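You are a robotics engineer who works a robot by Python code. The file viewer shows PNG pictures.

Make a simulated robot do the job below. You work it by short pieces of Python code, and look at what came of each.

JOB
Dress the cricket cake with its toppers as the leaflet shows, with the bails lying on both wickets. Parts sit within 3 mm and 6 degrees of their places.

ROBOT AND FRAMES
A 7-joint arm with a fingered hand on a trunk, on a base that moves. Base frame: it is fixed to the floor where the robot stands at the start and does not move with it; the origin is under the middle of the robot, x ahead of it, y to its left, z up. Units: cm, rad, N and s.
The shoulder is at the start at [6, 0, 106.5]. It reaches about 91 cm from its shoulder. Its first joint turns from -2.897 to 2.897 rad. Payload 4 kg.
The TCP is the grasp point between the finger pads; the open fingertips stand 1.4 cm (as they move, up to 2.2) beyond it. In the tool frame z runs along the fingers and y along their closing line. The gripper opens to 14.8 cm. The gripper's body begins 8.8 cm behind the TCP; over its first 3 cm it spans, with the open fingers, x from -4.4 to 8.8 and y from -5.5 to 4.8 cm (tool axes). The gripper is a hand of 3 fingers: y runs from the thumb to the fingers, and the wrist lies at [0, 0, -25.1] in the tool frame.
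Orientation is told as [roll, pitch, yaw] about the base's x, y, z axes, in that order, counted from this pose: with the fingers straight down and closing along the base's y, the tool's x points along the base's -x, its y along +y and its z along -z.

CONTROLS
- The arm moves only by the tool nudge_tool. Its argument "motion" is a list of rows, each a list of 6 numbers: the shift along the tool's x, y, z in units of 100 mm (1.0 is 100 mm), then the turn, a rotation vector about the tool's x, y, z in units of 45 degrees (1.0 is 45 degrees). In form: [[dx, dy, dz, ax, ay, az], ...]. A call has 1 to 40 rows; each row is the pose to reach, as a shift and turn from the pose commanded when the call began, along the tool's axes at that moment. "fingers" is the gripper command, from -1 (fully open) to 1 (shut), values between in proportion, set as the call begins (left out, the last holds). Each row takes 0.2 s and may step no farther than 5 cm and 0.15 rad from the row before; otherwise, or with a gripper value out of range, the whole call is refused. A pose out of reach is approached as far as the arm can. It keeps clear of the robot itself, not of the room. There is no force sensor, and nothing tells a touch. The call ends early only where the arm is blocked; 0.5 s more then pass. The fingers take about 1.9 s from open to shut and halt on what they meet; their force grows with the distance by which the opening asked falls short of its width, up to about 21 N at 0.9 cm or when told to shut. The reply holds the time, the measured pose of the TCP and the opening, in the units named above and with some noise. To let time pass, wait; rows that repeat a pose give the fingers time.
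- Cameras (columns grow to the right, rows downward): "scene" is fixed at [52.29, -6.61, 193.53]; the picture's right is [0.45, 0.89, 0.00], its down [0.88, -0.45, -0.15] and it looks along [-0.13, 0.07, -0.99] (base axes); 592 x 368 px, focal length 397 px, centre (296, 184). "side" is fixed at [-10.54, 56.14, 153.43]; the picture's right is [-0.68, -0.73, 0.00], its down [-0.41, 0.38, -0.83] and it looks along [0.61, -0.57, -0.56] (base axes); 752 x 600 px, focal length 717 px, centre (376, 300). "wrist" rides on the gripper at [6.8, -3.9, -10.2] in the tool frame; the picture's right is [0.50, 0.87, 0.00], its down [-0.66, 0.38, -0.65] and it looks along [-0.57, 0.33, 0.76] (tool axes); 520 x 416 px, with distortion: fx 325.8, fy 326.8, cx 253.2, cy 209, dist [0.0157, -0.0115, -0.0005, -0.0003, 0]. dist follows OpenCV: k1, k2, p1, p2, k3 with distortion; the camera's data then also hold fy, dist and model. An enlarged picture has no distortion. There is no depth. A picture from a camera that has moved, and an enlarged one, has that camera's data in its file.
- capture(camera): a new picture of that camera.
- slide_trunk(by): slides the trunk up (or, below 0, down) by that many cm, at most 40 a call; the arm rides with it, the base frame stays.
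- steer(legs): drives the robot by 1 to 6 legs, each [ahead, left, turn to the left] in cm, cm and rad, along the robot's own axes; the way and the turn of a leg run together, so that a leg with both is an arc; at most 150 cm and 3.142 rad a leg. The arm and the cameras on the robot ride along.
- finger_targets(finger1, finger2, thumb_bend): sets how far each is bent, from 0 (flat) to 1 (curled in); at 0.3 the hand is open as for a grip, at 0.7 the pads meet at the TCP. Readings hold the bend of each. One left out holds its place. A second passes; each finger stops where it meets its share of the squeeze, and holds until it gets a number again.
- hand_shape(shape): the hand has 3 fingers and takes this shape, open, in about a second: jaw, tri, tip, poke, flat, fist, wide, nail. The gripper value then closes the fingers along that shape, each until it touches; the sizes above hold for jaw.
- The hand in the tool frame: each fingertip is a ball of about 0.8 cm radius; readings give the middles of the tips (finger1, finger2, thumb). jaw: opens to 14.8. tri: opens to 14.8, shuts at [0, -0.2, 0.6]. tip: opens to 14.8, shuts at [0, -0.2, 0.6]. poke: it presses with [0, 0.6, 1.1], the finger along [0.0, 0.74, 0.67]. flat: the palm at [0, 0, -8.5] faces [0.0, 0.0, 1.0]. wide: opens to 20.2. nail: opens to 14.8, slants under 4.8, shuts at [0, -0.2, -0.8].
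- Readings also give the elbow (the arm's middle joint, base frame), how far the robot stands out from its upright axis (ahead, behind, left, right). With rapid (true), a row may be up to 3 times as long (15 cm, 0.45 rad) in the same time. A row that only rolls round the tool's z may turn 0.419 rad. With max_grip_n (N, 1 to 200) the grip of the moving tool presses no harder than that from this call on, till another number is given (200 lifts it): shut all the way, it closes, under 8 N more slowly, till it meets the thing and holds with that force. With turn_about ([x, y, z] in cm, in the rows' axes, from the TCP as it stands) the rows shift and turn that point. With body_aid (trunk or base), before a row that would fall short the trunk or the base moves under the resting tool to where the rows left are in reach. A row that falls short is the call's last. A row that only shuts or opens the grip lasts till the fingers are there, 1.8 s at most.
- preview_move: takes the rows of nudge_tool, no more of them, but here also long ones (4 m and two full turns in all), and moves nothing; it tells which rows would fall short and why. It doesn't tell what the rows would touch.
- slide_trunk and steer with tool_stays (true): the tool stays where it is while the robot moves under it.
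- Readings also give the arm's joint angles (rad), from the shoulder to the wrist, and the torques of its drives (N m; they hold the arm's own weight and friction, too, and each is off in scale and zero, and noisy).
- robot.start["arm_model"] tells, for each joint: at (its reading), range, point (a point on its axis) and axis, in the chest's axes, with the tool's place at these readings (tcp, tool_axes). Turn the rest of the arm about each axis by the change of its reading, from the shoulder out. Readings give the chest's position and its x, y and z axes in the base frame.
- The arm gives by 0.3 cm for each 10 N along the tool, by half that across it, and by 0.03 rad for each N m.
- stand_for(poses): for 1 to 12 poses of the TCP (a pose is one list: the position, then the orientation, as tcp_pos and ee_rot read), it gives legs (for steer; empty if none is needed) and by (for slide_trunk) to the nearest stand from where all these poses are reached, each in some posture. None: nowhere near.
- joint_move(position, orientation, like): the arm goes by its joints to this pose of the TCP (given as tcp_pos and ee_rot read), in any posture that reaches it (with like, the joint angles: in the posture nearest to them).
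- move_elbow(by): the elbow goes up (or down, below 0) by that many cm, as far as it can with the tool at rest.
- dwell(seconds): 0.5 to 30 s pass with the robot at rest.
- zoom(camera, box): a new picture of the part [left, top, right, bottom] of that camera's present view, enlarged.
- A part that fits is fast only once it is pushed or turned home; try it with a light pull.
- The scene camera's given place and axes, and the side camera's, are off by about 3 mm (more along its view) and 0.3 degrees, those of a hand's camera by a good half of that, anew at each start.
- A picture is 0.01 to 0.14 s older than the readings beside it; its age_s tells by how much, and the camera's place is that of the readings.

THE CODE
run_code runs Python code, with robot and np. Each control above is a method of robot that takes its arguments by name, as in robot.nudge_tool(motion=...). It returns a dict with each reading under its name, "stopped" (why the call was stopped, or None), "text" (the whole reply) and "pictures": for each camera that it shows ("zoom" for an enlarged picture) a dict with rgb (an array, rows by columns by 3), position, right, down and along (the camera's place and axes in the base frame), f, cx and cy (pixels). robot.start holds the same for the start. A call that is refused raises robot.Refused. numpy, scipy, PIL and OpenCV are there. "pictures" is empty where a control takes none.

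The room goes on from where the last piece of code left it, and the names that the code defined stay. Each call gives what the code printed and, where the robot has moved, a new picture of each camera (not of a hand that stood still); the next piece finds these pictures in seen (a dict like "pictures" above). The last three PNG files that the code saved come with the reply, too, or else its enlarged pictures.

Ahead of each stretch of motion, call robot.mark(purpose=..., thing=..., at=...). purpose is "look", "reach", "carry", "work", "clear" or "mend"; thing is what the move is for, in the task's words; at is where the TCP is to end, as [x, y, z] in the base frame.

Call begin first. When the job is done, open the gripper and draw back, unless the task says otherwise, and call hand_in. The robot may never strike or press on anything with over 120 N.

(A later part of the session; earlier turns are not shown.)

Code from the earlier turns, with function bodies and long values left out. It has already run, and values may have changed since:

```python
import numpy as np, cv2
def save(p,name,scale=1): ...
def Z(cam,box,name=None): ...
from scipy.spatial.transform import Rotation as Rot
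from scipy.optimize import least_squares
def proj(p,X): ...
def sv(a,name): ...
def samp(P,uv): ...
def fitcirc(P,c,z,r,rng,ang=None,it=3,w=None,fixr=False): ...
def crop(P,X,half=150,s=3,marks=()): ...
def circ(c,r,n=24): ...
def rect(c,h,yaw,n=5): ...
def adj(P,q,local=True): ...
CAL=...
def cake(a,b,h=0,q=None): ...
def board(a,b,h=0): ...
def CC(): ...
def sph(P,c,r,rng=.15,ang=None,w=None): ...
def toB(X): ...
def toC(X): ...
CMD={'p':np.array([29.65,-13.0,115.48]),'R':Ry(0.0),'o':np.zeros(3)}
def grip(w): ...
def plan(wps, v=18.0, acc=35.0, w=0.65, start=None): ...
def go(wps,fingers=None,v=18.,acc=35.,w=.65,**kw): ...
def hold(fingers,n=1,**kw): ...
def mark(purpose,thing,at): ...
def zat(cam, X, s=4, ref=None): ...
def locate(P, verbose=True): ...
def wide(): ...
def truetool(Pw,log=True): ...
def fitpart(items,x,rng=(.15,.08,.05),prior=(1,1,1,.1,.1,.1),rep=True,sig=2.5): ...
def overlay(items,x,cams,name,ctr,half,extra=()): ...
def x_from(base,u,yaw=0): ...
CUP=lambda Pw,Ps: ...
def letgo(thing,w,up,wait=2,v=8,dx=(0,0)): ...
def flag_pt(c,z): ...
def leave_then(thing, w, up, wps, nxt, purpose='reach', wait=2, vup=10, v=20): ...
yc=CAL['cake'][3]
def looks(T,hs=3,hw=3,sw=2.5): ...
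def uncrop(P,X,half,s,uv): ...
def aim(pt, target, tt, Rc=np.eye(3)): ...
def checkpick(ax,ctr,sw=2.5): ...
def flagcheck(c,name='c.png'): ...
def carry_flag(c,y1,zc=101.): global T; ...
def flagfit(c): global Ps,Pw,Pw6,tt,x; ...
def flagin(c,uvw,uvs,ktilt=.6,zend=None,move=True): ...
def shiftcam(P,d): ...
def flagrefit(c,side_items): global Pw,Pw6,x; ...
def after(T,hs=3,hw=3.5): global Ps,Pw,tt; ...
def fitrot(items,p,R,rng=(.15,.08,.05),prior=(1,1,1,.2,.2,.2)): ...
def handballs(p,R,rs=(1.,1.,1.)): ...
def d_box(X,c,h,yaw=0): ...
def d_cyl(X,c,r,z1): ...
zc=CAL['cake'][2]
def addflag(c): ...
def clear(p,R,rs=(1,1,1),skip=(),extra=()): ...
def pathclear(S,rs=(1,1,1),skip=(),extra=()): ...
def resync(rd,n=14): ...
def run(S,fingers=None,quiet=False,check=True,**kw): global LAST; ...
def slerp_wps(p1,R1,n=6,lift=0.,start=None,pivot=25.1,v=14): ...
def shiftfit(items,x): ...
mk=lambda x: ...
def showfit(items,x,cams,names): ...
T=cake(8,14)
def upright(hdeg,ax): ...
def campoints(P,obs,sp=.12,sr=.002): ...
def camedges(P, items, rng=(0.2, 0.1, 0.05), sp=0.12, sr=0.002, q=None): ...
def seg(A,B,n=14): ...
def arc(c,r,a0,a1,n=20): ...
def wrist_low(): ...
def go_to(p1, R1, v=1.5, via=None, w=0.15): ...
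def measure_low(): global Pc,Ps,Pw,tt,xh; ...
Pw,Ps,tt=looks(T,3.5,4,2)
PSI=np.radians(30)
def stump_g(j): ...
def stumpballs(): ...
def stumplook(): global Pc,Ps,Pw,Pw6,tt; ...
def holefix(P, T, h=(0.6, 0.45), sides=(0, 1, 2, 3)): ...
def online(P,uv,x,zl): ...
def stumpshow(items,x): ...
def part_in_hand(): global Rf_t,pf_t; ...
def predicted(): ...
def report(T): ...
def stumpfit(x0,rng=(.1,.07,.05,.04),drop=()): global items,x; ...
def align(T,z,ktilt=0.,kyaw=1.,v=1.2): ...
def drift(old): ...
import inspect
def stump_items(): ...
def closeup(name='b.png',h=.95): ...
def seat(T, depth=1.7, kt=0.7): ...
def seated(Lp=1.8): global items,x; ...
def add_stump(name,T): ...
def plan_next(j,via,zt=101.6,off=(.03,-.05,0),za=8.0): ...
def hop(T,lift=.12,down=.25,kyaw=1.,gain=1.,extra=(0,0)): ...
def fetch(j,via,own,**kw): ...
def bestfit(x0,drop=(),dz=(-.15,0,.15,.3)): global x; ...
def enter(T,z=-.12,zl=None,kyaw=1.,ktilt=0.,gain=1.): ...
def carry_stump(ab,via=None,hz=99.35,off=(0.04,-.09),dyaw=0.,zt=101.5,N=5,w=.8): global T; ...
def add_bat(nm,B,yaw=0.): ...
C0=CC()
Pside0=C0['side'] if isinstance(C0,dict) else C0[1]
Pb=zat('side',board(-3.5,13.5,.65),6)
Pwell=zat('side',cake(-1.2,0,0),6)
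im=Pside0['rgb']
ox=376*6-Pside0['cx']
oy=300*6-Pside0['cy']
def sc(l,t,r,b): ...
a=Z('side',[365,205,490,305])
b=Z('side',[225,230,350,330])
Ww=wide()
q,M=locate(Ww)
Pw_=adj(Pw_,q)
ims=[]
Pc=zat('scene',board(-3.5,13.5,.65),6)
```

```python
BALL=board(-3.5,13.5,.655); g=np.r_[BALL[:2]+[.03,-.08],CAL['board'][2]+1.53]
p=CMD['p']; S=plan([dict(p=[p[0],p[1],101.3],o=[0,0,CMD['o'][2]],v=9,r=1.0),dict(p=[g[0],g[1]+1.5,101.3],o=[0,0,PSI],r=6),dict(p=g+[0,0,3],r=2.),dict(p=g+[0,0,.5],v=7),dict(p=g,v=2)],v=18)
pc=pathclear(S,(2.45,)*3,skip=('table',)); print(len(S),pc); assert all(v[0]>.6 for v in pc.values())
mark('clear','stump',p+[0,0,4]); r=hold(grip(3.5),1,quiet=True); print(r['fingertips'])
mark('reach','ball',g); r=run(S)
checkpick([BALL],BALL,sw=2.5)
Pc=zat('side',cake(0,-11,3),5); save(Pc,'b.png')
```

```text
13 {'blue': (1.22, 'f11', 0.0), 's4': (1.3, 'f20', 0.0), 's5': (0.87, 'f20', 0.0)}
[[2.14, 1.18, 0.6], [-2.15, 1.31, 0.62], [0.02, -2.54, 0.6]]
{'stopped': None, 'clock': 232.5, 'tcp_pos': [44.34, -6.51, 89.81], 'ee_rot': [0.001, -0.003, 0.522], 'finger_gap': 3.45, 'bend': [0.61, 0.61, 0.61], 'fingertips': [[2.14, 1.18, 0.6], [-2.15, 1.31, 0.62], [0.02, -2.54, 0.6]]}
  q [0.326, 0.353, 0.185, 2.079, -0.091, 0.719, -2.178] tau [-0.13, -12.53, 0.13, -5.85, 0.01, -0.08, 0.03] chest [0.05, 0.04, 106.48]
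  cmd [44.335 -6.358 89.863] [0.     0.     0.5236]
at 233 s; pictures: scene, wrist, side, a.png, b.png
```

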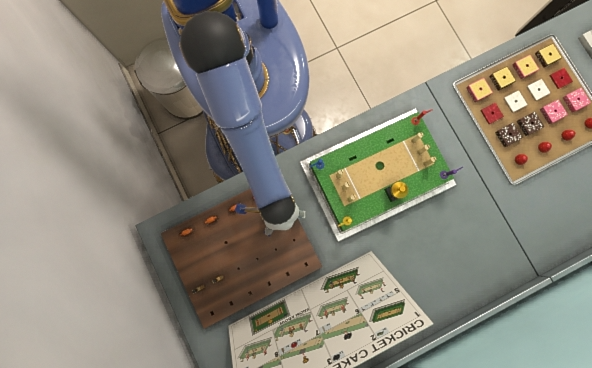

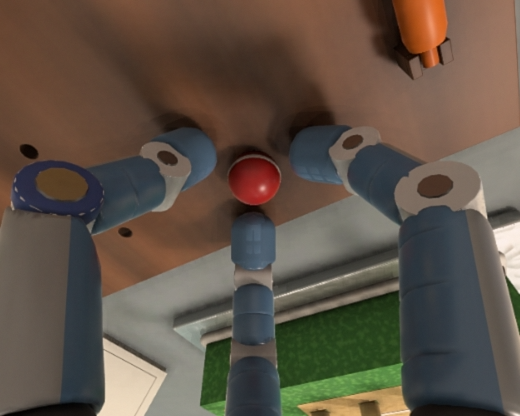

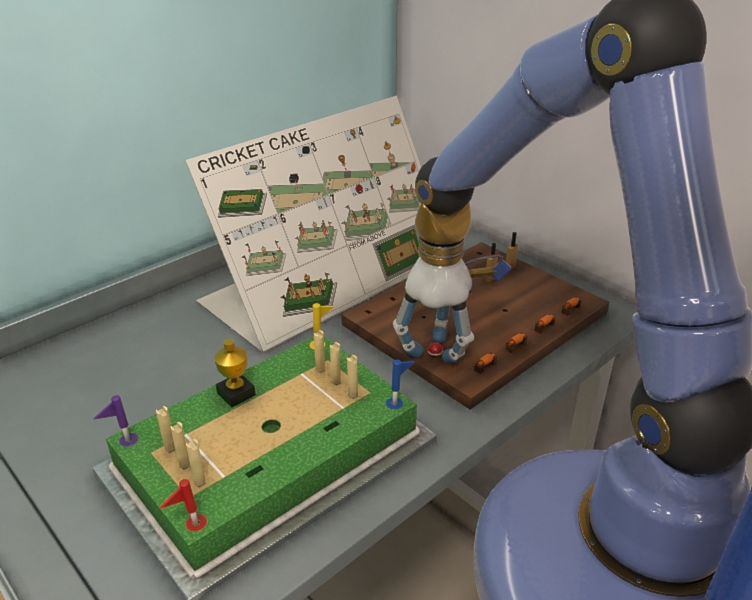

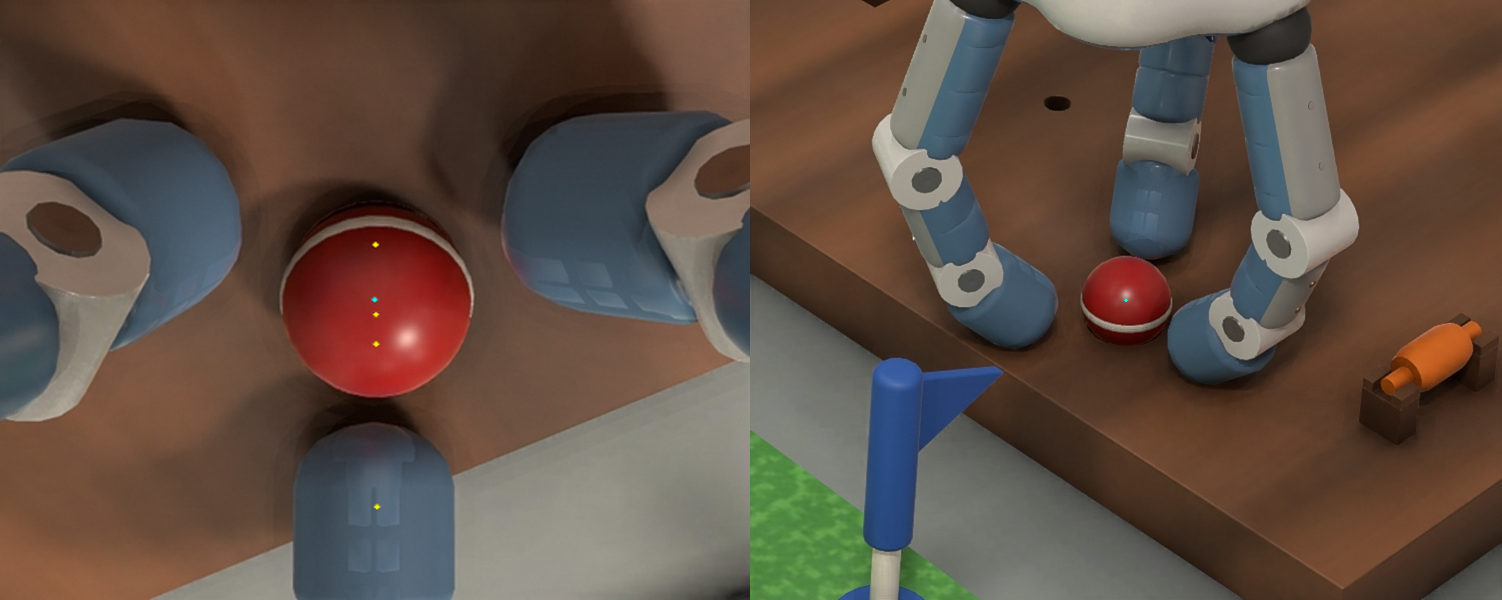

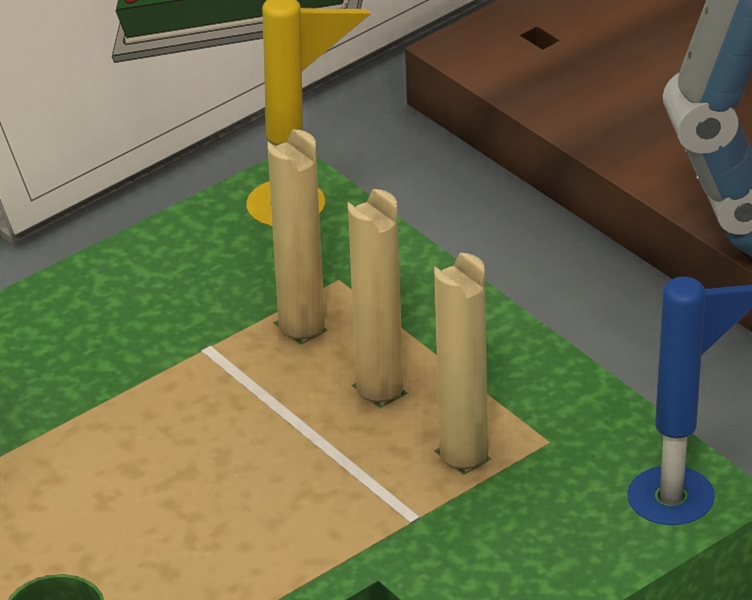

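```python
Pbail_w=zat('wrist',board(-10.5,10.5,1.3),3); Pbail_wide=wide(); save(Pbail_w,'b.png',2)
mark('reach','ball',CMD['p']); r=hold(grip(1.6),1,max_grip_n=5)
checkpick([BALL],BALL,sw=2.5)
```

```text
{'stopped': None, 'clock': 233.7, 'tcp_pos': [44.33, -6.5, 89.82], 'ee_rot': [0.001, -0.003, 0.522], 'finger_gap': 1.92, 'bend': [0.65, 0.66, 0.65], 'fingertips': [[1.47, 0.9, 0.51], [-1.35, 0.79, 0.56], [0.1, -1.65, 0.44]]}
  q [0.326, 0.353, 0.185, 2.079, -0.091, 0.719, -2.178] tau [-0.16, -12.03, 0.26, -6.27, 0.02, -0.04, 0.0] chest [0.05, 0.04, 106.48]
  cmd [44.335 -6.358 89.863] [0.     0.     0.5236]
at 234 s; pictures: scene, wrist, side, b.png, a.png
```

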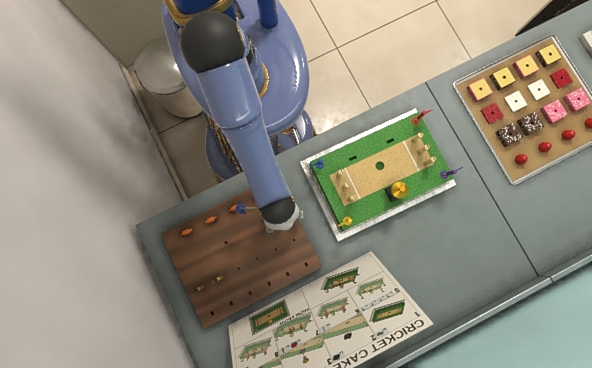

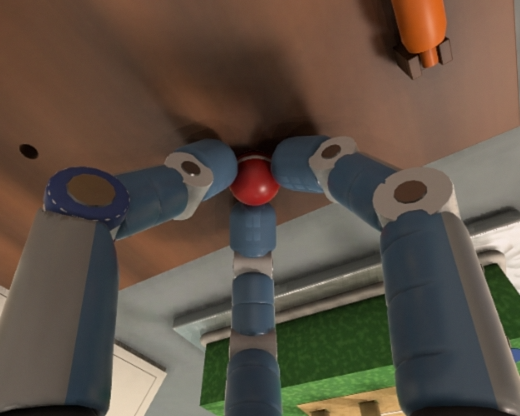

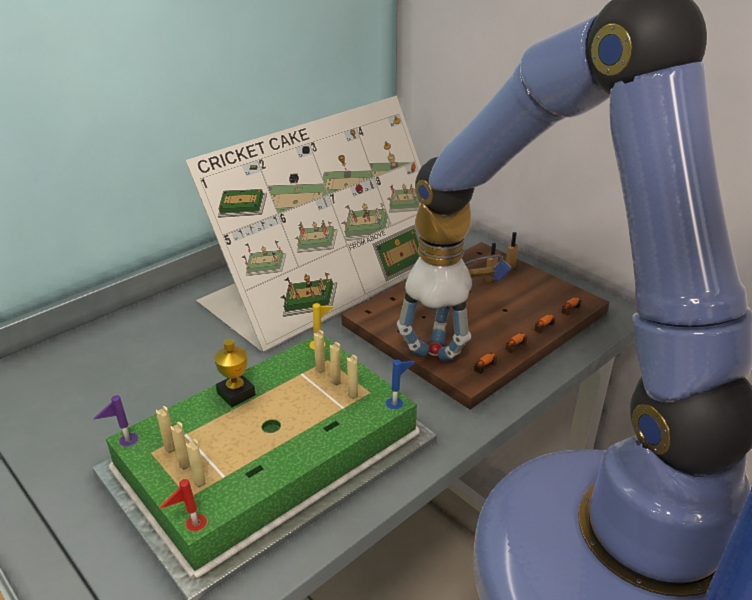

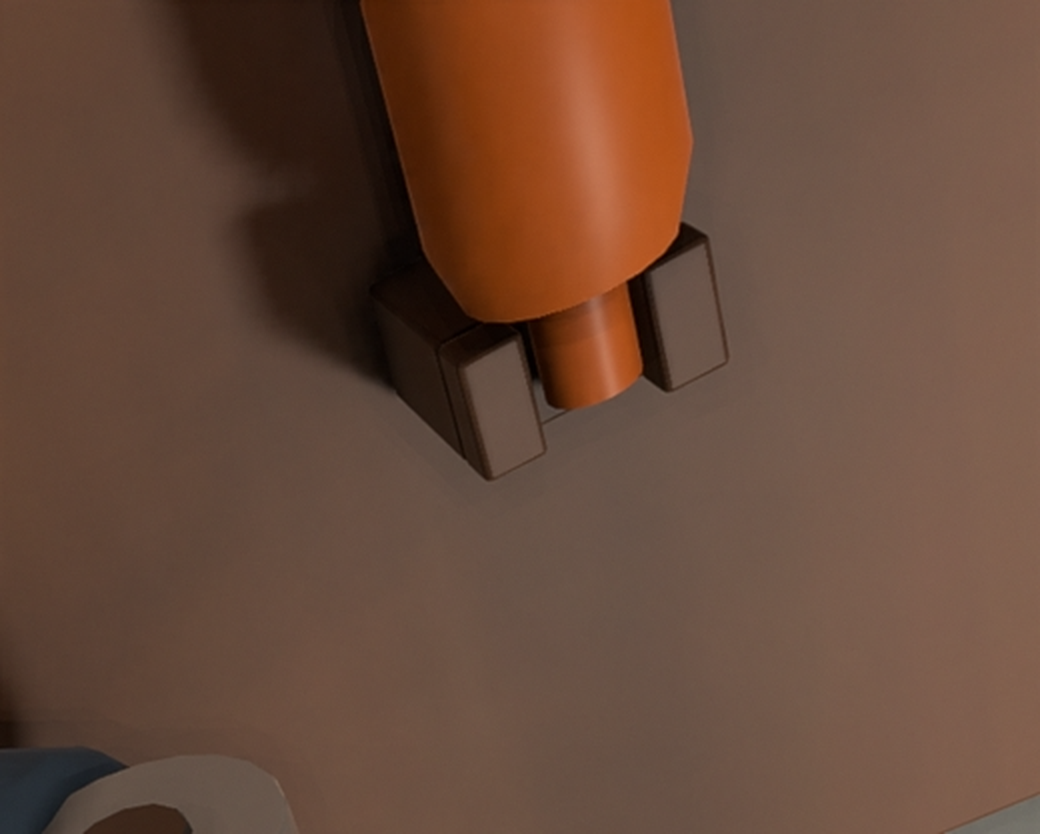

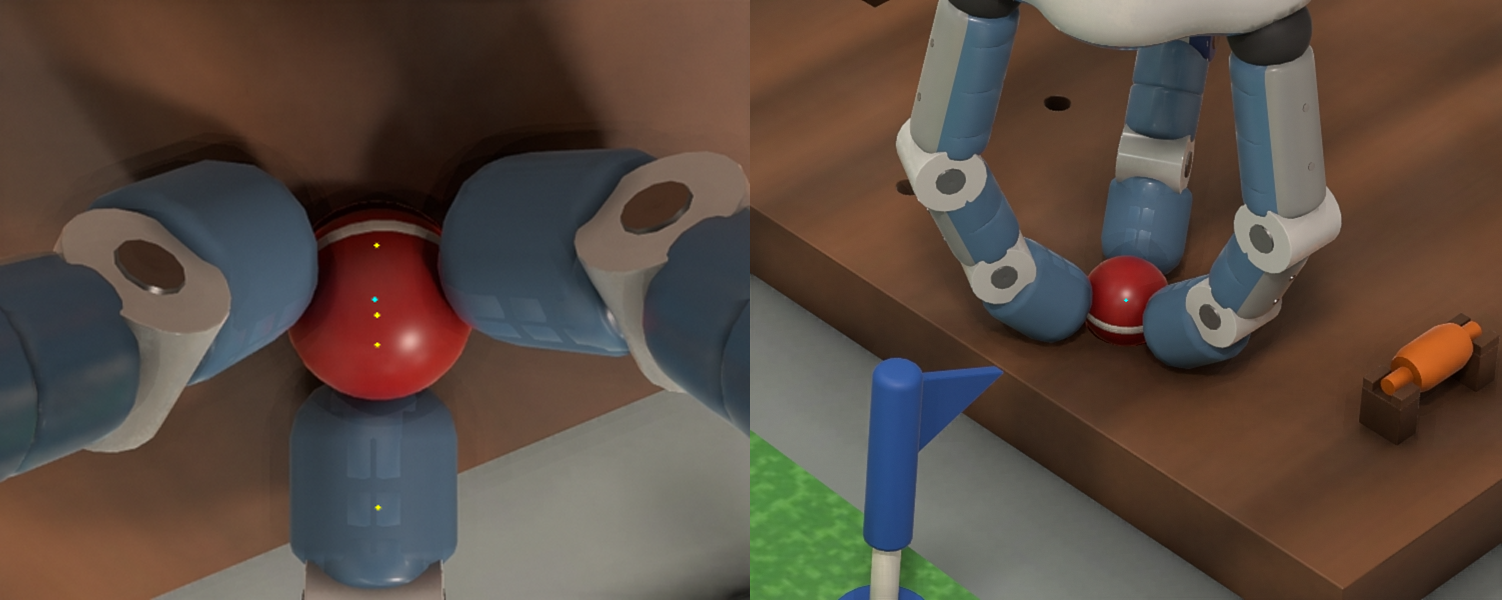

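```python
def ball_in_tool(guess):
    Pw=zat('wrist',guess,4); Ps=zat('side',guess,6); p_,R_=truetool(Pw,False)
    c,r_,res=sph(Pw,guess,1.075,.2,ang=np.r_[np.linspace(235,305,16),np.linspace(70,110,10)]); return Pw,Ps,c,r_,res,R_.T@(c-p_)
Pw,Ps,c,r_,res,b0=ball_in_tool(BALL); print(c,r_,res,b0); im0=np.asarray(Pw['rgb']).copy(); P_0=Pw
mark('carry','ball',cake(-1.2,0,1.5)); r=go([dict(p=CMD['p']+[0,0,1.0])],v=2.5,acc=8)
Pw,Ps,c,r_,res,b1=ball_in_tool(BALL+[0,0,1]); print(c,r_,res,b1)
sv(np.hstack([im0,np.asarray(Pw['rgb']),np.asarray(Ps['rgb'])[92:508,116:636]]),'a.png')
```

```text
[44.31555144 -6.16707848 89.05989321] 1.034235214109855 0.004053376213376361 [-0.05540422  0.05547594  0.7496149 ]
{'stopped': None, 'clock': 235.0, 'tcp_pos': [44.29, -6.17, 90.85], 'ee_rot': [0.001, -0.003, 0.522], 'finger_gap': 1.93, 'bend': [0.65, 0.66, 0.65], 'fingertips': [[1.47, 0.9, 0.51], [-1.35, 0.79, 0.56], [0.1, -1.65, 0.44]]}
  q [0.33, 0.332, 0.19, 2.072, -0.084, 0.749, -2.183] tau [0.03, -12.35, 0.48, -6.87, 0.05, 0.05, -0.02] chest [0.05, 0.04, 106.48]
  cmd [44.335 -6.358 90.863] [0.     0.     0.5236]
[44.22431158 -6.3647415  89.90812097] 1.1681756099137701 0.01285032942102796 [ 0.28072786 -0.02207443  1.04316557]
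Traceback (most recent call last):
  File "code139", line 7, in <module>
    sv(np.hstack([im0,np.asarray(Pw['rgb']),np.asarray(Ps['rgb'])[92:508,116:636]]),'a.png')
       ~~~~~~~~~^^^^^^^^^^^^^^^^^^^^^^^^^^^^^^^^^^^^^^^^^^^^^^^^^^^^^^^^^^^^^^^^^^^
ValueError: all the input array dimensions except for the concatenation axis must match exactly, but along dimension 0, the array at index 0 has size 417 and the array at index 2 has size 416
at 235 s; pictures: scene, wrist, side, 807_zoom.png, 811_zoom.png, 812_zoom.png
```

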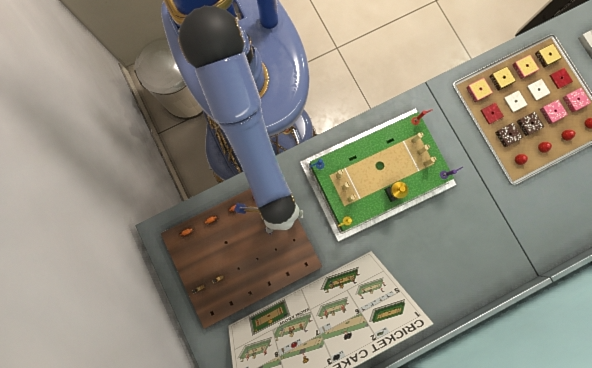

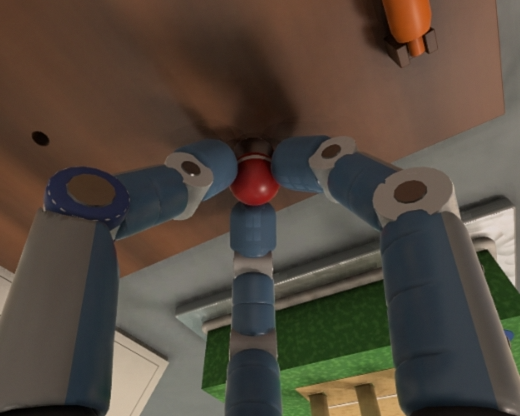

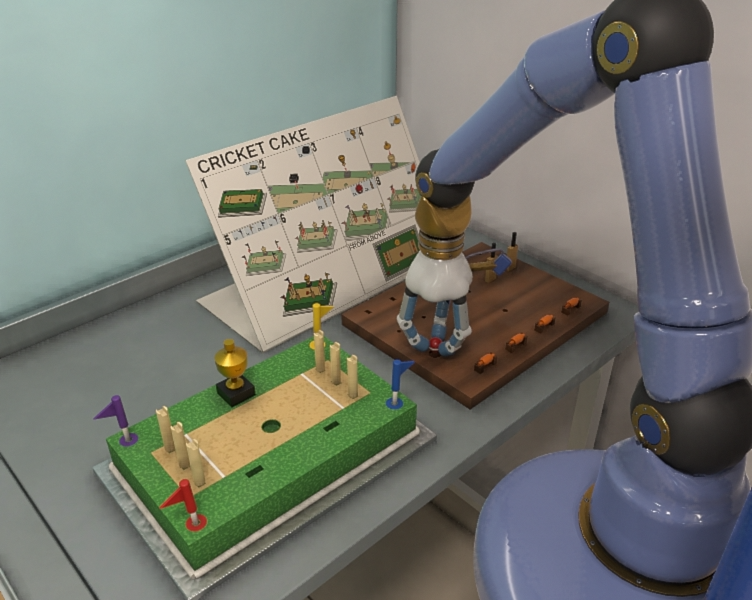

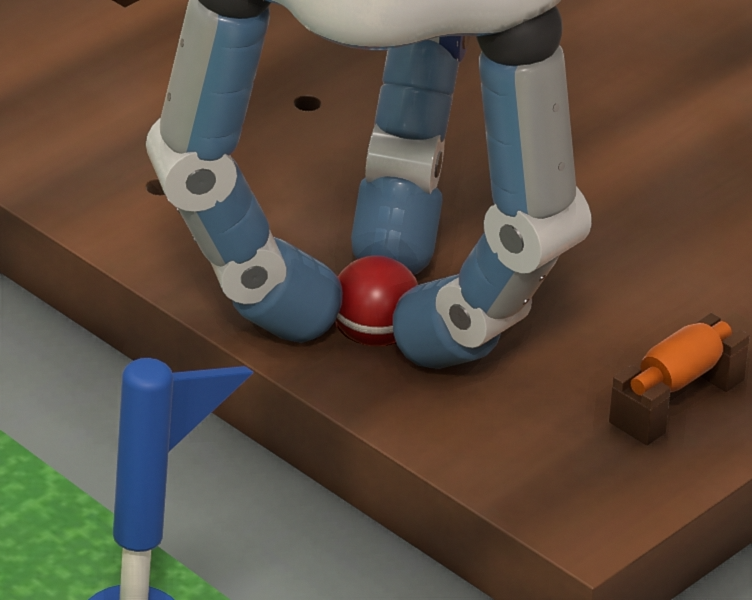

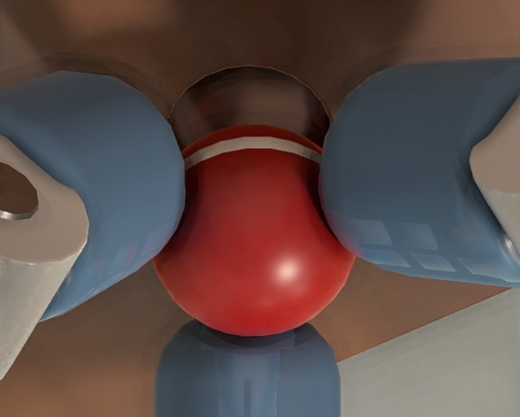

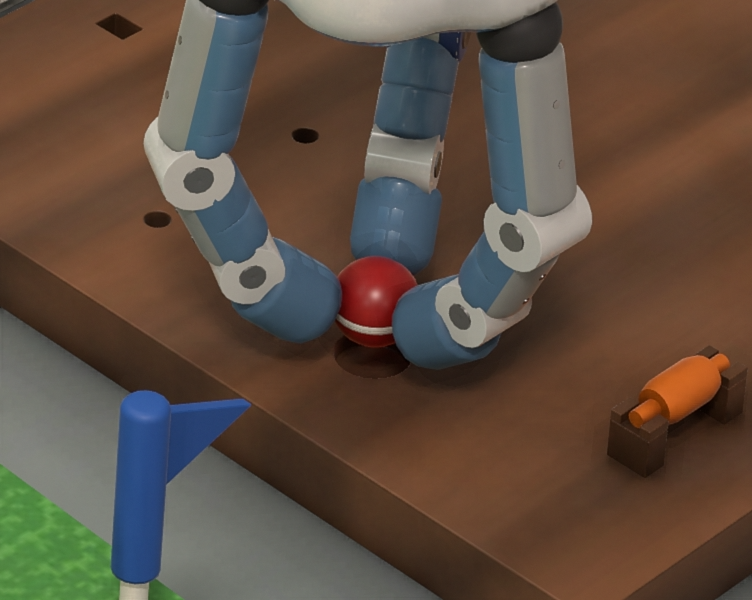

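```python
T=cake(-1.2,0); e=np.r_[T[:2]+[.05,-.10],zc+2.1]; p=CMD['p']
S=plan([dict(p=[p[0],p[1]+1,101.8],v=14,r=5),dict(p=[e[0],e[1]-.5,101.8],yaw=PSI+yc,r=4),dict(p=e+[0,0,2],r=1.5,v=10),dict(p=e+[0,0,.4],v=6),dict(p=e,v=1.5)],v=16,acc=25)
pc=pathclear(S,(1.65,)*3,skip=('table','cake'),extra=[('ball',(0,0,.85),1.1)]); print(len(S),pc); assert all(v[0]>.9 for v in pc.values())
mark('carry','ball',T+[0,0,1.5]); r=run(S)
def balllook():
    global Pw,Ps,tt
    Ww=wide(); q,M=locate(Ww); tt=truetool(adj(Ww,q)); g=tt[0]+tt[1]@[0,0,.85]; Pw=adj(zat('wrist',g,4),q); Ps=zat('side',g,6)
    c1,r1,e1=sph(Pw,g,1.075,.1,ang=np.r_[np.linspace(215,325,24),np.linspace(70,110,10)]); c2,r2,e2=sph(Ps,g,1.075,.12,ang=np.r_[np.linspace(50,140,20),np.linspace(230,290,10)])
    A=np.zeros((3,3)); b=np.zeros(3)
    for P,c in((Pw,c1),(Ps,c2)):
        d=c-P['position']; d/=np.linalg.norm(d); M=np.eye(3)-np.outer(d,d); A+=M; b+=M@c
    c=np.linalg.solve(A,b); print('r',round(r1,3),round(r2,3),e1,e2,'ball-well',(toC(c)-toC(T)).round(3),'in tool',(tt[1].T@(c-tt[0])).round(3))
    ims=[]
    for P in (Pw,Ps):
        d=c-P['position']; d/=np.linalg.norm(d); u=np.cross(d,[0,0,1.]); u/=np.linalg.norm(u); v=np.cross(u,d); th=np.linspace(0,6.28,30)
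        hf=2.2*P['f']/np.linalg.norm(c-P['position']); ims.append(cv2.resize(crop(P,c,hf,300/hf,[c+1.075*(np.cos(th)[:,None]*u+np.sin(th)[:,None]*v),circ(T,1.215,24)]),(600,600)))
    sv(np.hstack(ims),'a.png'); return c
cb=balllook()
```

```text
19 {'s4': (1.5, 'ball', 10.0), 's5': (2.02, 'f10', 10.0)}
{'stopped': None, 'clock': 239.2, 'tcp_pos': [44.78, 22.16, 94.28], 'ee_rot': [-0.004, -0.001, 0.496], 'finger_gap': 1.98, 'bend': [0.65, 0.66, 0.65], 'fingertips': [[1.53, 0.78, 0.51], [-1.36, 0.78, 0.46], [0.1, -1.65, 0.44]]}
  q [-0.194, 0.438, 0.41, 1.81, -0.215, 0.937, -1.368] tau [0.14, -14.03, 1.54, -7.08, 0.07, -0.03, -0.02] chest [0.05, 0.05, 106.48]
  cmd [44.855 22.198 94.286] [0.     0.     0.4944]
locate n 205 med err 0.0098 q [ 0.0006 -0.0426 -0.0278 -0.0007 -0.0005  0.0002]
true-cmd [-0.067  0.085 -0.045] [-0.0025 -0.001   0.0032]
r 1.101 1.096 0.002860735131422293 0.0017981026013511622 ball-well [-0.007  0.021  1.186] in tool [-0.027  0.029  0.869]
at 239 s; pictures: scene, wrist, side, a.png
```

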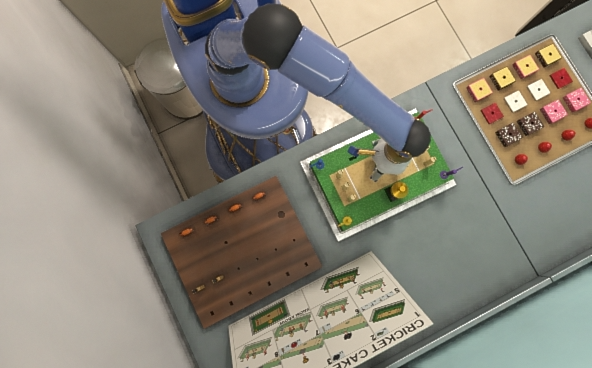

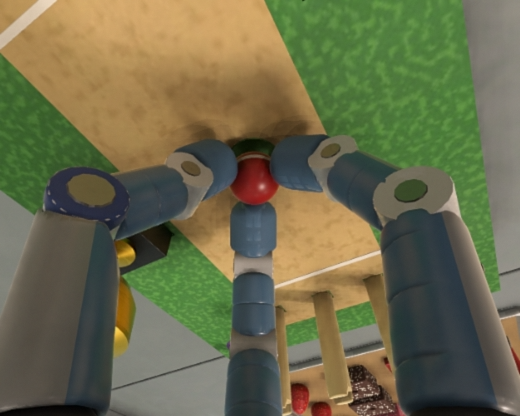

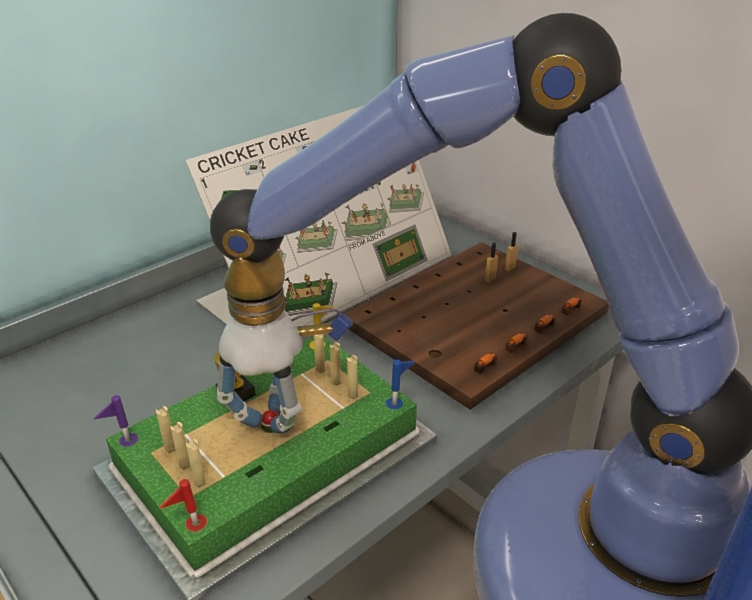

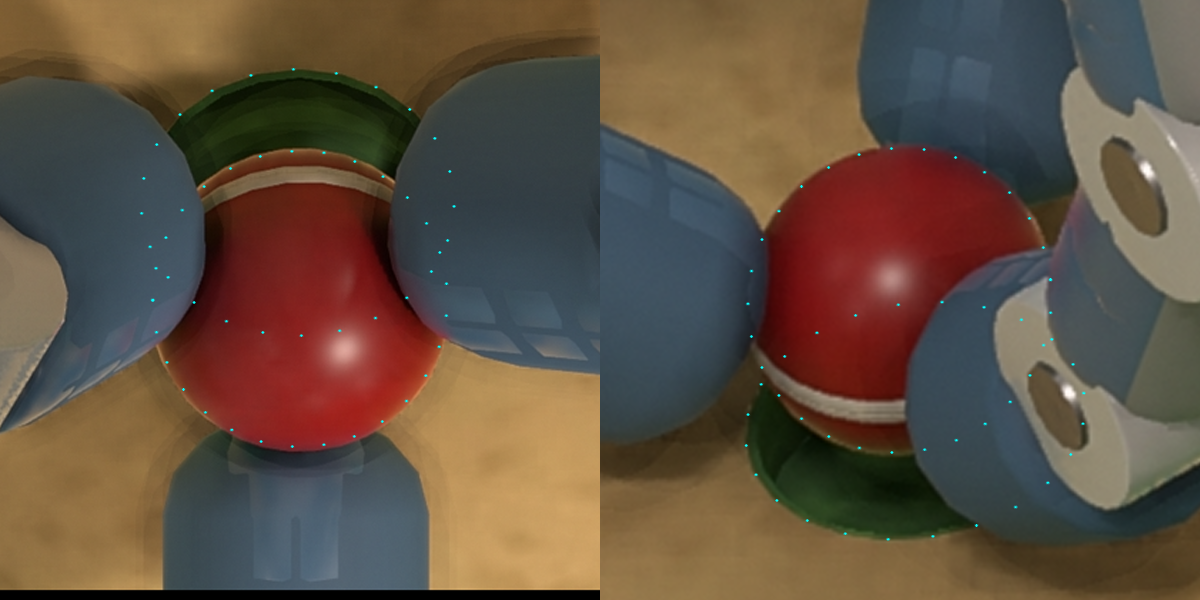

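```python
def seam(c,Ps_,r=1.11,show=None):
    pts=[]
    for P in Ps_:
        v=P['position']-c; az=np.arctan2(v[1],v[0])
        for th in az+np.radians(np.linspace(-75,75,51)):
            el=np.radians(np.linspace(-25,25,101)); X=c+r*np.c_[np.cos(el)*np.cos(th),np.cos(el)*np.sin(th),np.sin(el)]
            vis=((X-c)@v)/r/np.linalg.norm(v)>.15; s=samp(P,proj(P,X)).astype(float)
            white=vis&(s[:,1]>.68*s[:,0])&(s[:,0]>1.0*s[:,2])&(s[:,2]>.55*s[:,0])&(s[:,0]>70)
            idx=np.where(white)[0]
            if 10<len(idx)<32 and idx[-1]-idx[0]<len(idx)+2 and idx[0]>2 and idx[-1]<98 and vis[idx[0]-2] and s[idx[-1]+2,0]>1.6*s[idx[-1]+2,1] and s[idx[0]-2,0]>1.3*s[idx[0]-2,1]: pts.append((th,el[idx].mean(),len(idx)))
    pts=np.array(pts); A=np.c_[np.cos(pts[:,0]),np.sin(pts[:,0])]; q=least_squares(lambda q:A@q-np.tan(pts[:,1]),np.zeros(2),loss='cauchy',f_scale=.01)
    print(len(pts),'az',np.degrees(pts[:,0]).round()[::4],'el',np.degrees(pts[:,1]).round(1)[::4]); n=np.r_[-q.x,1]; n/=np.linalg.norm(n); print('seam normal',n.round(3),'tilt deg',np.degrees(np.arccos(n[2])).round(1),'res',np.median(np.abs(q.fun)).round(3)); return n
nb=seam(cb,[Pw,Ps])
```

```text
38 az [-145. -133. -121. -109.   83.   95.  107.  119.  131.  143.] el [ 2.8  3.2  3.7  4.2  0.8 -0.2 -1.  -1.8 -1.8 -1.8]
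seam normal [0.023 0.055 0.998] tilt deg 3.4 res 0.011
at 239 s; pictures: none, as the robot has not moved
```

```python
Rc=Rot.from_rotvec(.8*np.cross(nb,[0,0,1])).as_matrix(); p1,o1=aim(cb,T+[0,0,.58],tt,Rc)
r=go([dict(p=p1,o=o1)],v=1.2,acc=5,w=.08)
cb=balllook(); nb=seam(cb,[Pw,Ps])
print([round(float((tt[0]+tt[1]@np.array(f))[2]-.8-zc),3) for f in r['fingertips']])
```

```text
{'stopped': None, 'clock': 240.5, 'tcp_pos': [44.86, 22.09, 93.66], 'ee_rot': [0.029, -0.038, 0.495], 'finger_gap': 1.97, 'bend': [0.66, 0.66, 0.65], 'fingertips': [[1.53, 0.78, 0.51], [-1.36, 0.78, 0.46], [0.1, -1.65, 0.44]]}
  q [-0.161, 0.424, 0.422, 1.857, -0.188, 0.864, -1.398] tau [0.28, -13.67, 1.57, -7.01, 0.13, -0.1, 0.0] chest [0.05, 0.05, 106.48]
  cmd [44.845 22.138 93.678] [ 0.0302 -0.0373  0.4938]
locate n 197 med err 0.0089 q [ 0.0387 -0.1479 -0.0877 -0.0003  0.0012  0.0003]
true-cmd [-0.055  0.098 -0.042] [-0.0024  0.0003  0.0024]
r 1.101 1.094 0.002919238974202587 0.003324243206850909 ball-well [ 0.02  -0.004  0.599] in tool [-0.027  0.01   0.852]
33 az [-142. -127. -115. -103.   98.  110.  122.  134.  146.] el [-0.3  0.2  0.8  1.   2.2  1.2  1.   0.  -0.3]
seam normal [ 0.004 -0.001  1.   ] tilt deg 0.3 res 0.01
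[0.107, 0.261, 0.16]
at 240 s; pictures: scene, wrist, side, a.png
```

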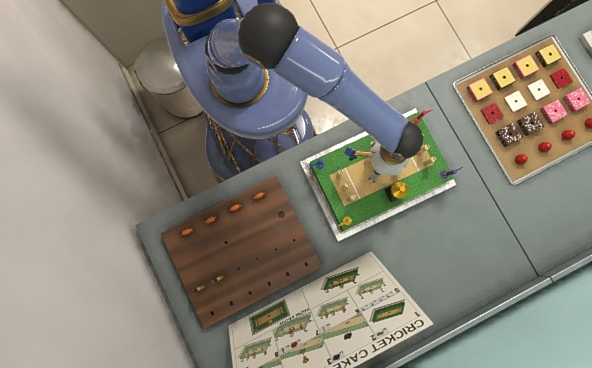

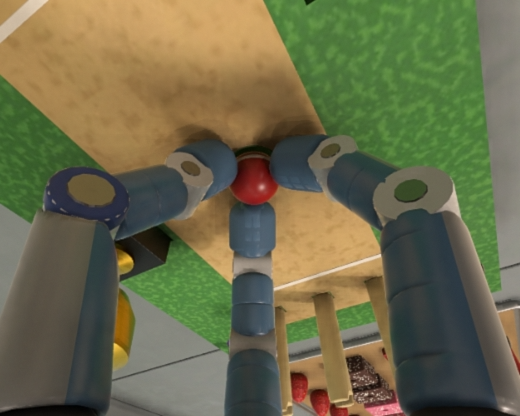

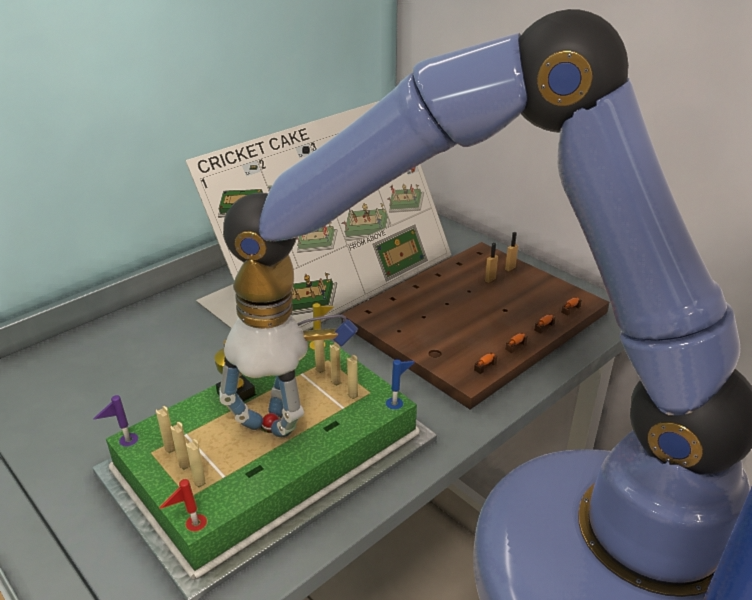

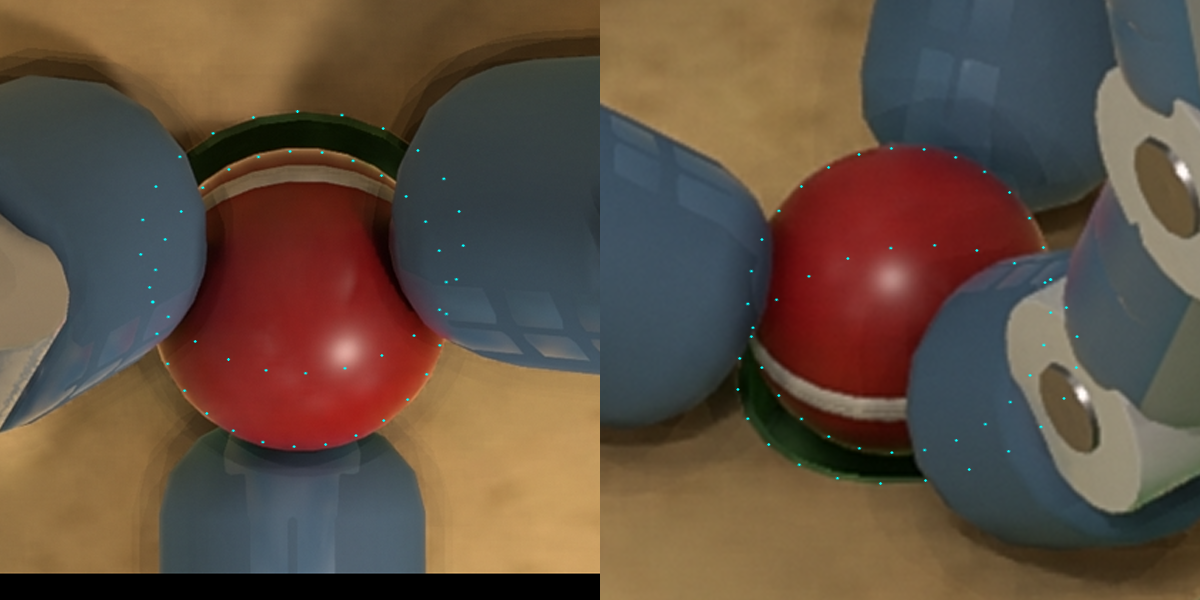

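```python
Ww=wide(); q,M=locate(Ww)
Psl=adj(zat('wrist',cake(-6,-5.5,-.5),4),q); Psl2=zat('scene',cake(-6,5.5,0),6)
Pb=zat('side',board(4,-10.8,3.5),6); Pb2=zat('scene',board(4,-10.8,3.5),6)
def boxpts(B,h,z0,z1,yaw=0): return np.vstack([rect(B+[0,0,z],h,yaw,5) for z in (z0,z1)])
ims=[]
for P in (Pb,Pb2):
    c=board(4,-10.8,3.5); hf=5.5*P['f']/np.linalg.norm(c-P['position'])
    mk=[boxpts(board(4,b,0),(.4,1.0),0,4.4) for b in(-8.1,-13.5)]+[circ(board(4,b,6.9),.375,12) for b in(-8.1,-13.5)]
    ims.append(cv2.resize(crop(P,c,hf,400/hf,mk),(800,800)))
sv(np.hstack(ims)*1.2,'a.png')
c=cake(-6,-5.5,-.5); hf=1.8*Psl['f']/np.linalg.norm(c-Psl['position'])
sv(crop(Psl,c,hf,350/hf,[boxpts(cake(-6,-5.5),(.435,1.035),0,-1.5,yc)])*1.6,'b.png')
```

```text
locate n 196 med err 0.0091 q [ 0.0386 -0.1489 -0.0869 -0.0004  0.0012  0.0003]
at 240 s; pictures: a.png, b.png
```

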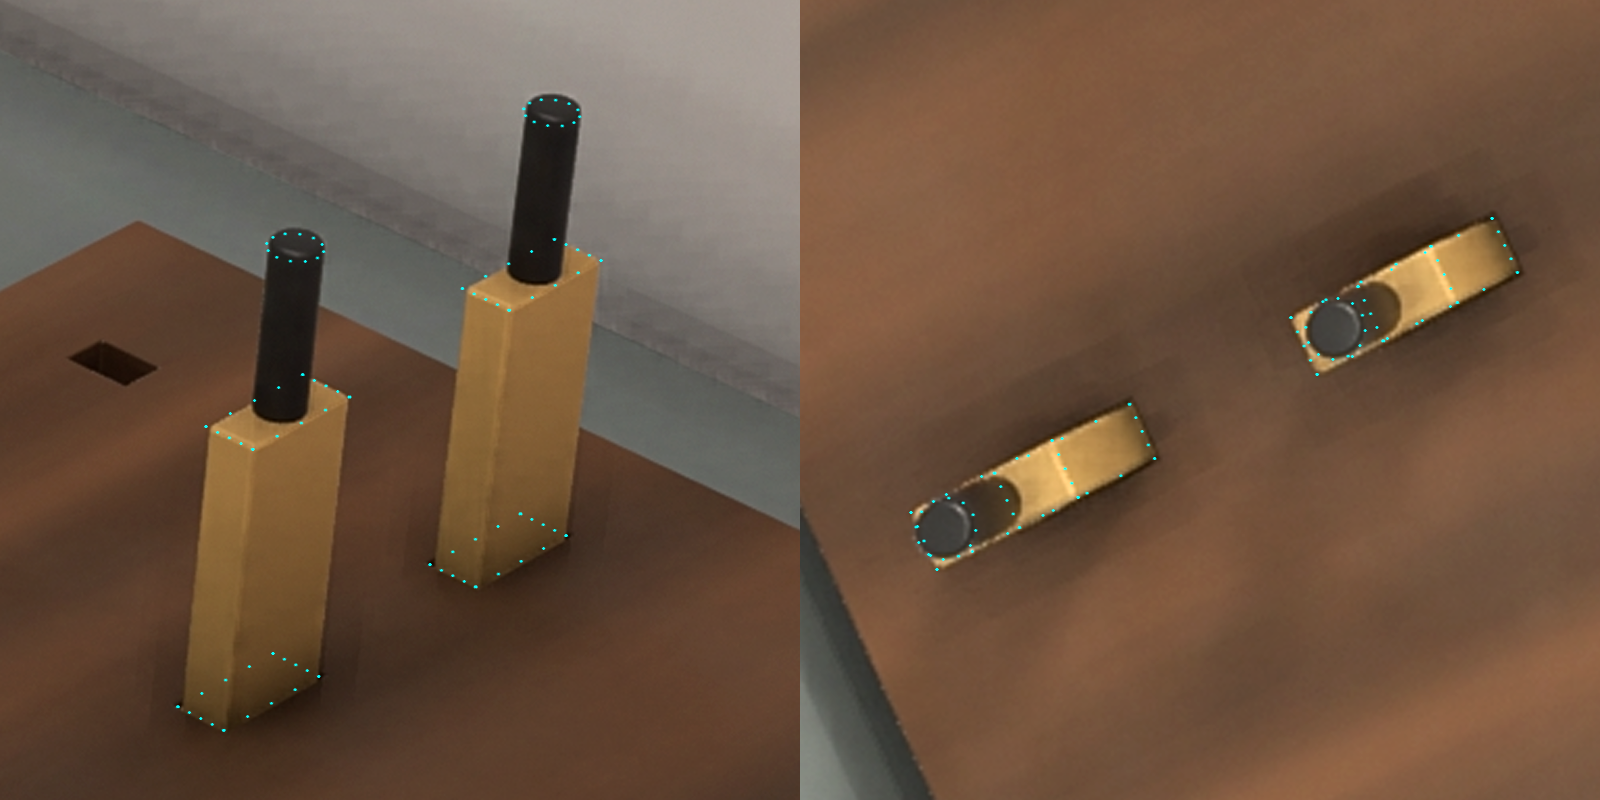

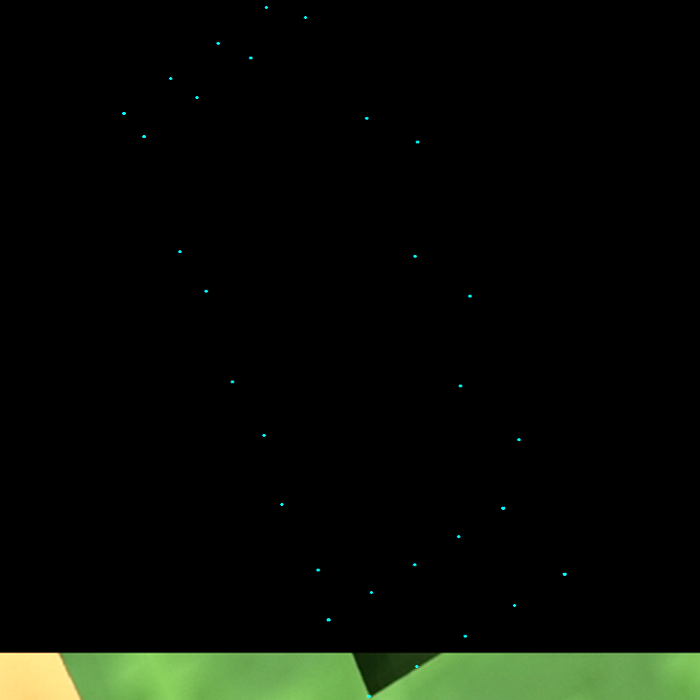

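```python
ims=[]
for b in(-5.5,5.5):
    c=cake(-6,b,-.5); P=C0[0]; hf=1.8*P['f']/np.linalg.norm(c-P['position'])
    ims.append(cv2.resize(crop(P,c,hf,300/hf,[boxpts(cake(-6,b),(.435,1.035),0,-1.5,yc)]),(600,600))*2.5)
sv(np.hstack(ims),'a.png')
for nm in ('W0','W1','W2','W3','Wmid'):
    P=globals()[nm]; print(nm,np.round(P['position'],1),P['rgb'].shape,[proj(P,cake(-6,b)).round() for b in(-5.5,5.5)])
Pl=Z('side',[335,165,405,235]); save(Pl,'b.png')
```

```text
W0 [ 22.9 -16.9 125.7] (1360, 1920, 3) [array([1605.,  890.]), array([1806., 1001.])]
W1 [ 36.2 -33.  104.2] (624, 780, 3) [array([1319.,  709.]), array([1406.,  763.])]
W2 [ 51.9  53.  106.6] (312, 520, 3) [array([175., 536.]), array([ 85., 410.])]
W3 [ 51.9  53.  106.6] (880, 640, 3) [array([ 111., 1987.]), array([ -70., 1736.])]
Wmid [ 47.4  41.4 109.1] (417, 520, 3) [array([-654., -178.]), array([-258., -203.])]
at 240 s; pictures: a.png, b.png
```

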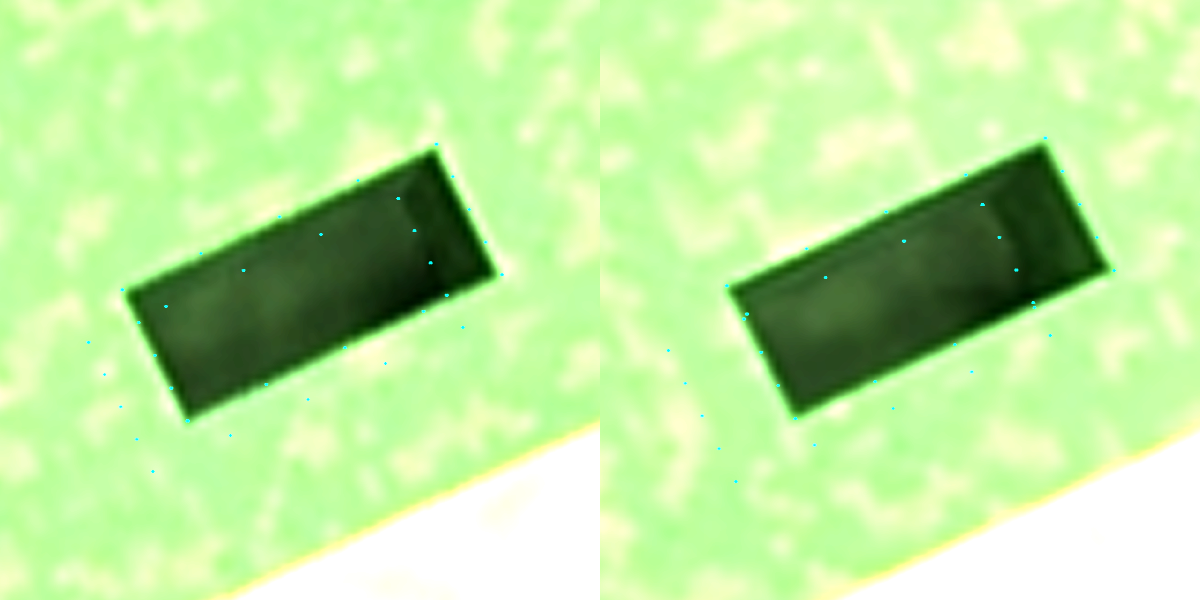

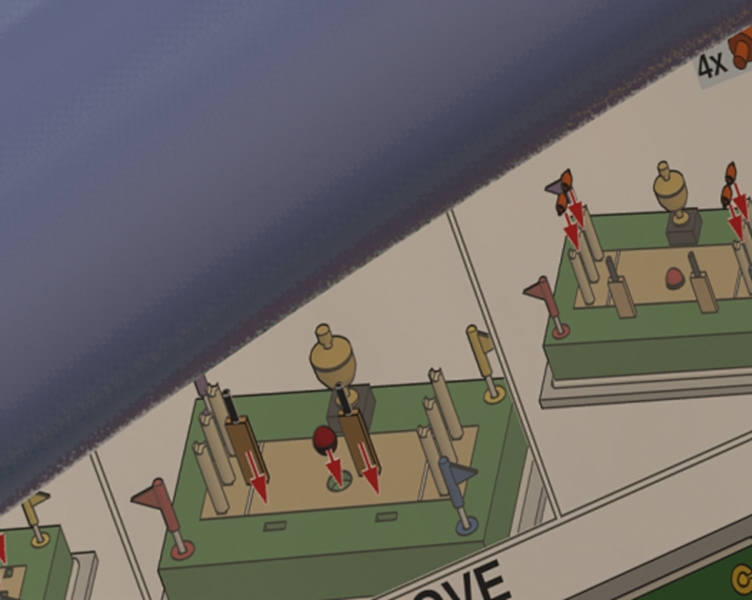

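```python
PB=-np.pi/6
def bat_g(b): return board(4-.35,b,3.55+.55)+[.03,-.03,0]
g=bat_g(-8.1); p=CMD['p']
S=plan([dict(p=[p[0],p[1],101.5],o=[0,0,CMD['o'][2]],v=12,r=1.5),dict(p=[47.5,2,101.8],o=[0,0,0.05],r=8),dict(p=g+[0,0,7.5],o=[0,0,PB],r=3.5),dict(p=g+[0,0,.5],v=8),dict(p=g,v=3)],v=20)
pc=pathclear(S,(2.3,)*3,skip=('table','cake')); print(len(S),pc); assert all(v[0]>.55 for v in pc.values())
mark('clear','ball',p+[0,0,8]); r=hold(grip(3.2),1,quiet=True); print(r['fingertips'])
Pw=zat('wrist',T+[0,0,.3],4); Ps=zat('side',T+[0,0,.3],6); sv(np.hstack([cv2.resize(np.asarray(Pw['rgb']),(750,600),interpolation=cv2.INTER_CUBIC),np.asarray(Ps['rgb'])]),'c.png')
mark('reach','bat',g); r=run(S)
B=board(4,-8.1,0); checkpick(np.vstack([rect(B+[0,0,4.42],(.4,1.),0,2),[B+[0,0,6.95]]]),B+[0,0,4])
Pc=zat('side',T+[0,0,.3],6); save(Pc,'b.png')
c,r_,res=sph(Pc,T+[0,0,.3],1.1,.1,ang=np.linspace(15,165,30)); print(toC(c),r_,res); nb=seam(c,[Pc])
```

```text
22 {'s4': (1.93, 'th0', 6.5), 's3': (1.94, 'f20', 7.5), 's5': (2.15, 'f10', 7.0), 'bat0': (0.61, 'f10', 20.5), 'bat1': (1.04, 'th0.75', 22.0)}
[[1.97, 1.22, 0.47], [-1.99, 1.27, 0.53], [0.05, -2.4, 0.62]]
{'stopped': None, 'clock': 246.5, 'tcp_pos': [51.61, -27.93, 92.32], 'ee_rot': [0.0, -0.002, -0.526], 'finger_gap': 3.34, 'bend': [0.61, 0.62, 0.61], 'fingertips': [[2.12, 1.25, 0.59], [-1.99, 1.27, 0.53], [0.05, -2.4, 0.62]]}
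  q [0.522, 0.665, -0.042, 1.438, 0.031, 1.038, -1.614] tau [-0.37, -18.37, -0.52, -7.25, -0.01, -0.07, 0.01] chest [0.05, 0.03, 106.42]
  cmd [ 51.523 -27.895  92.433] [ 0.      0.     -0.5236]
[-1.20220645  0.00336192  0.29618684] 1.0833272961977034 0.0016346928640425203
34 az [ 83.  98. 110. 128. 158. 176. 188. 200. 212.] el [ 1.  -0.7 -1.2 -2.8 -2.  -1.5 -0.7  0.3  1.5]
seam normal [-0.02   0.021  1.   ] tilt deg 1.7 res 0.01
at 247 s; pictures: scene, wrist, side, c.png, a.png, b.png
```

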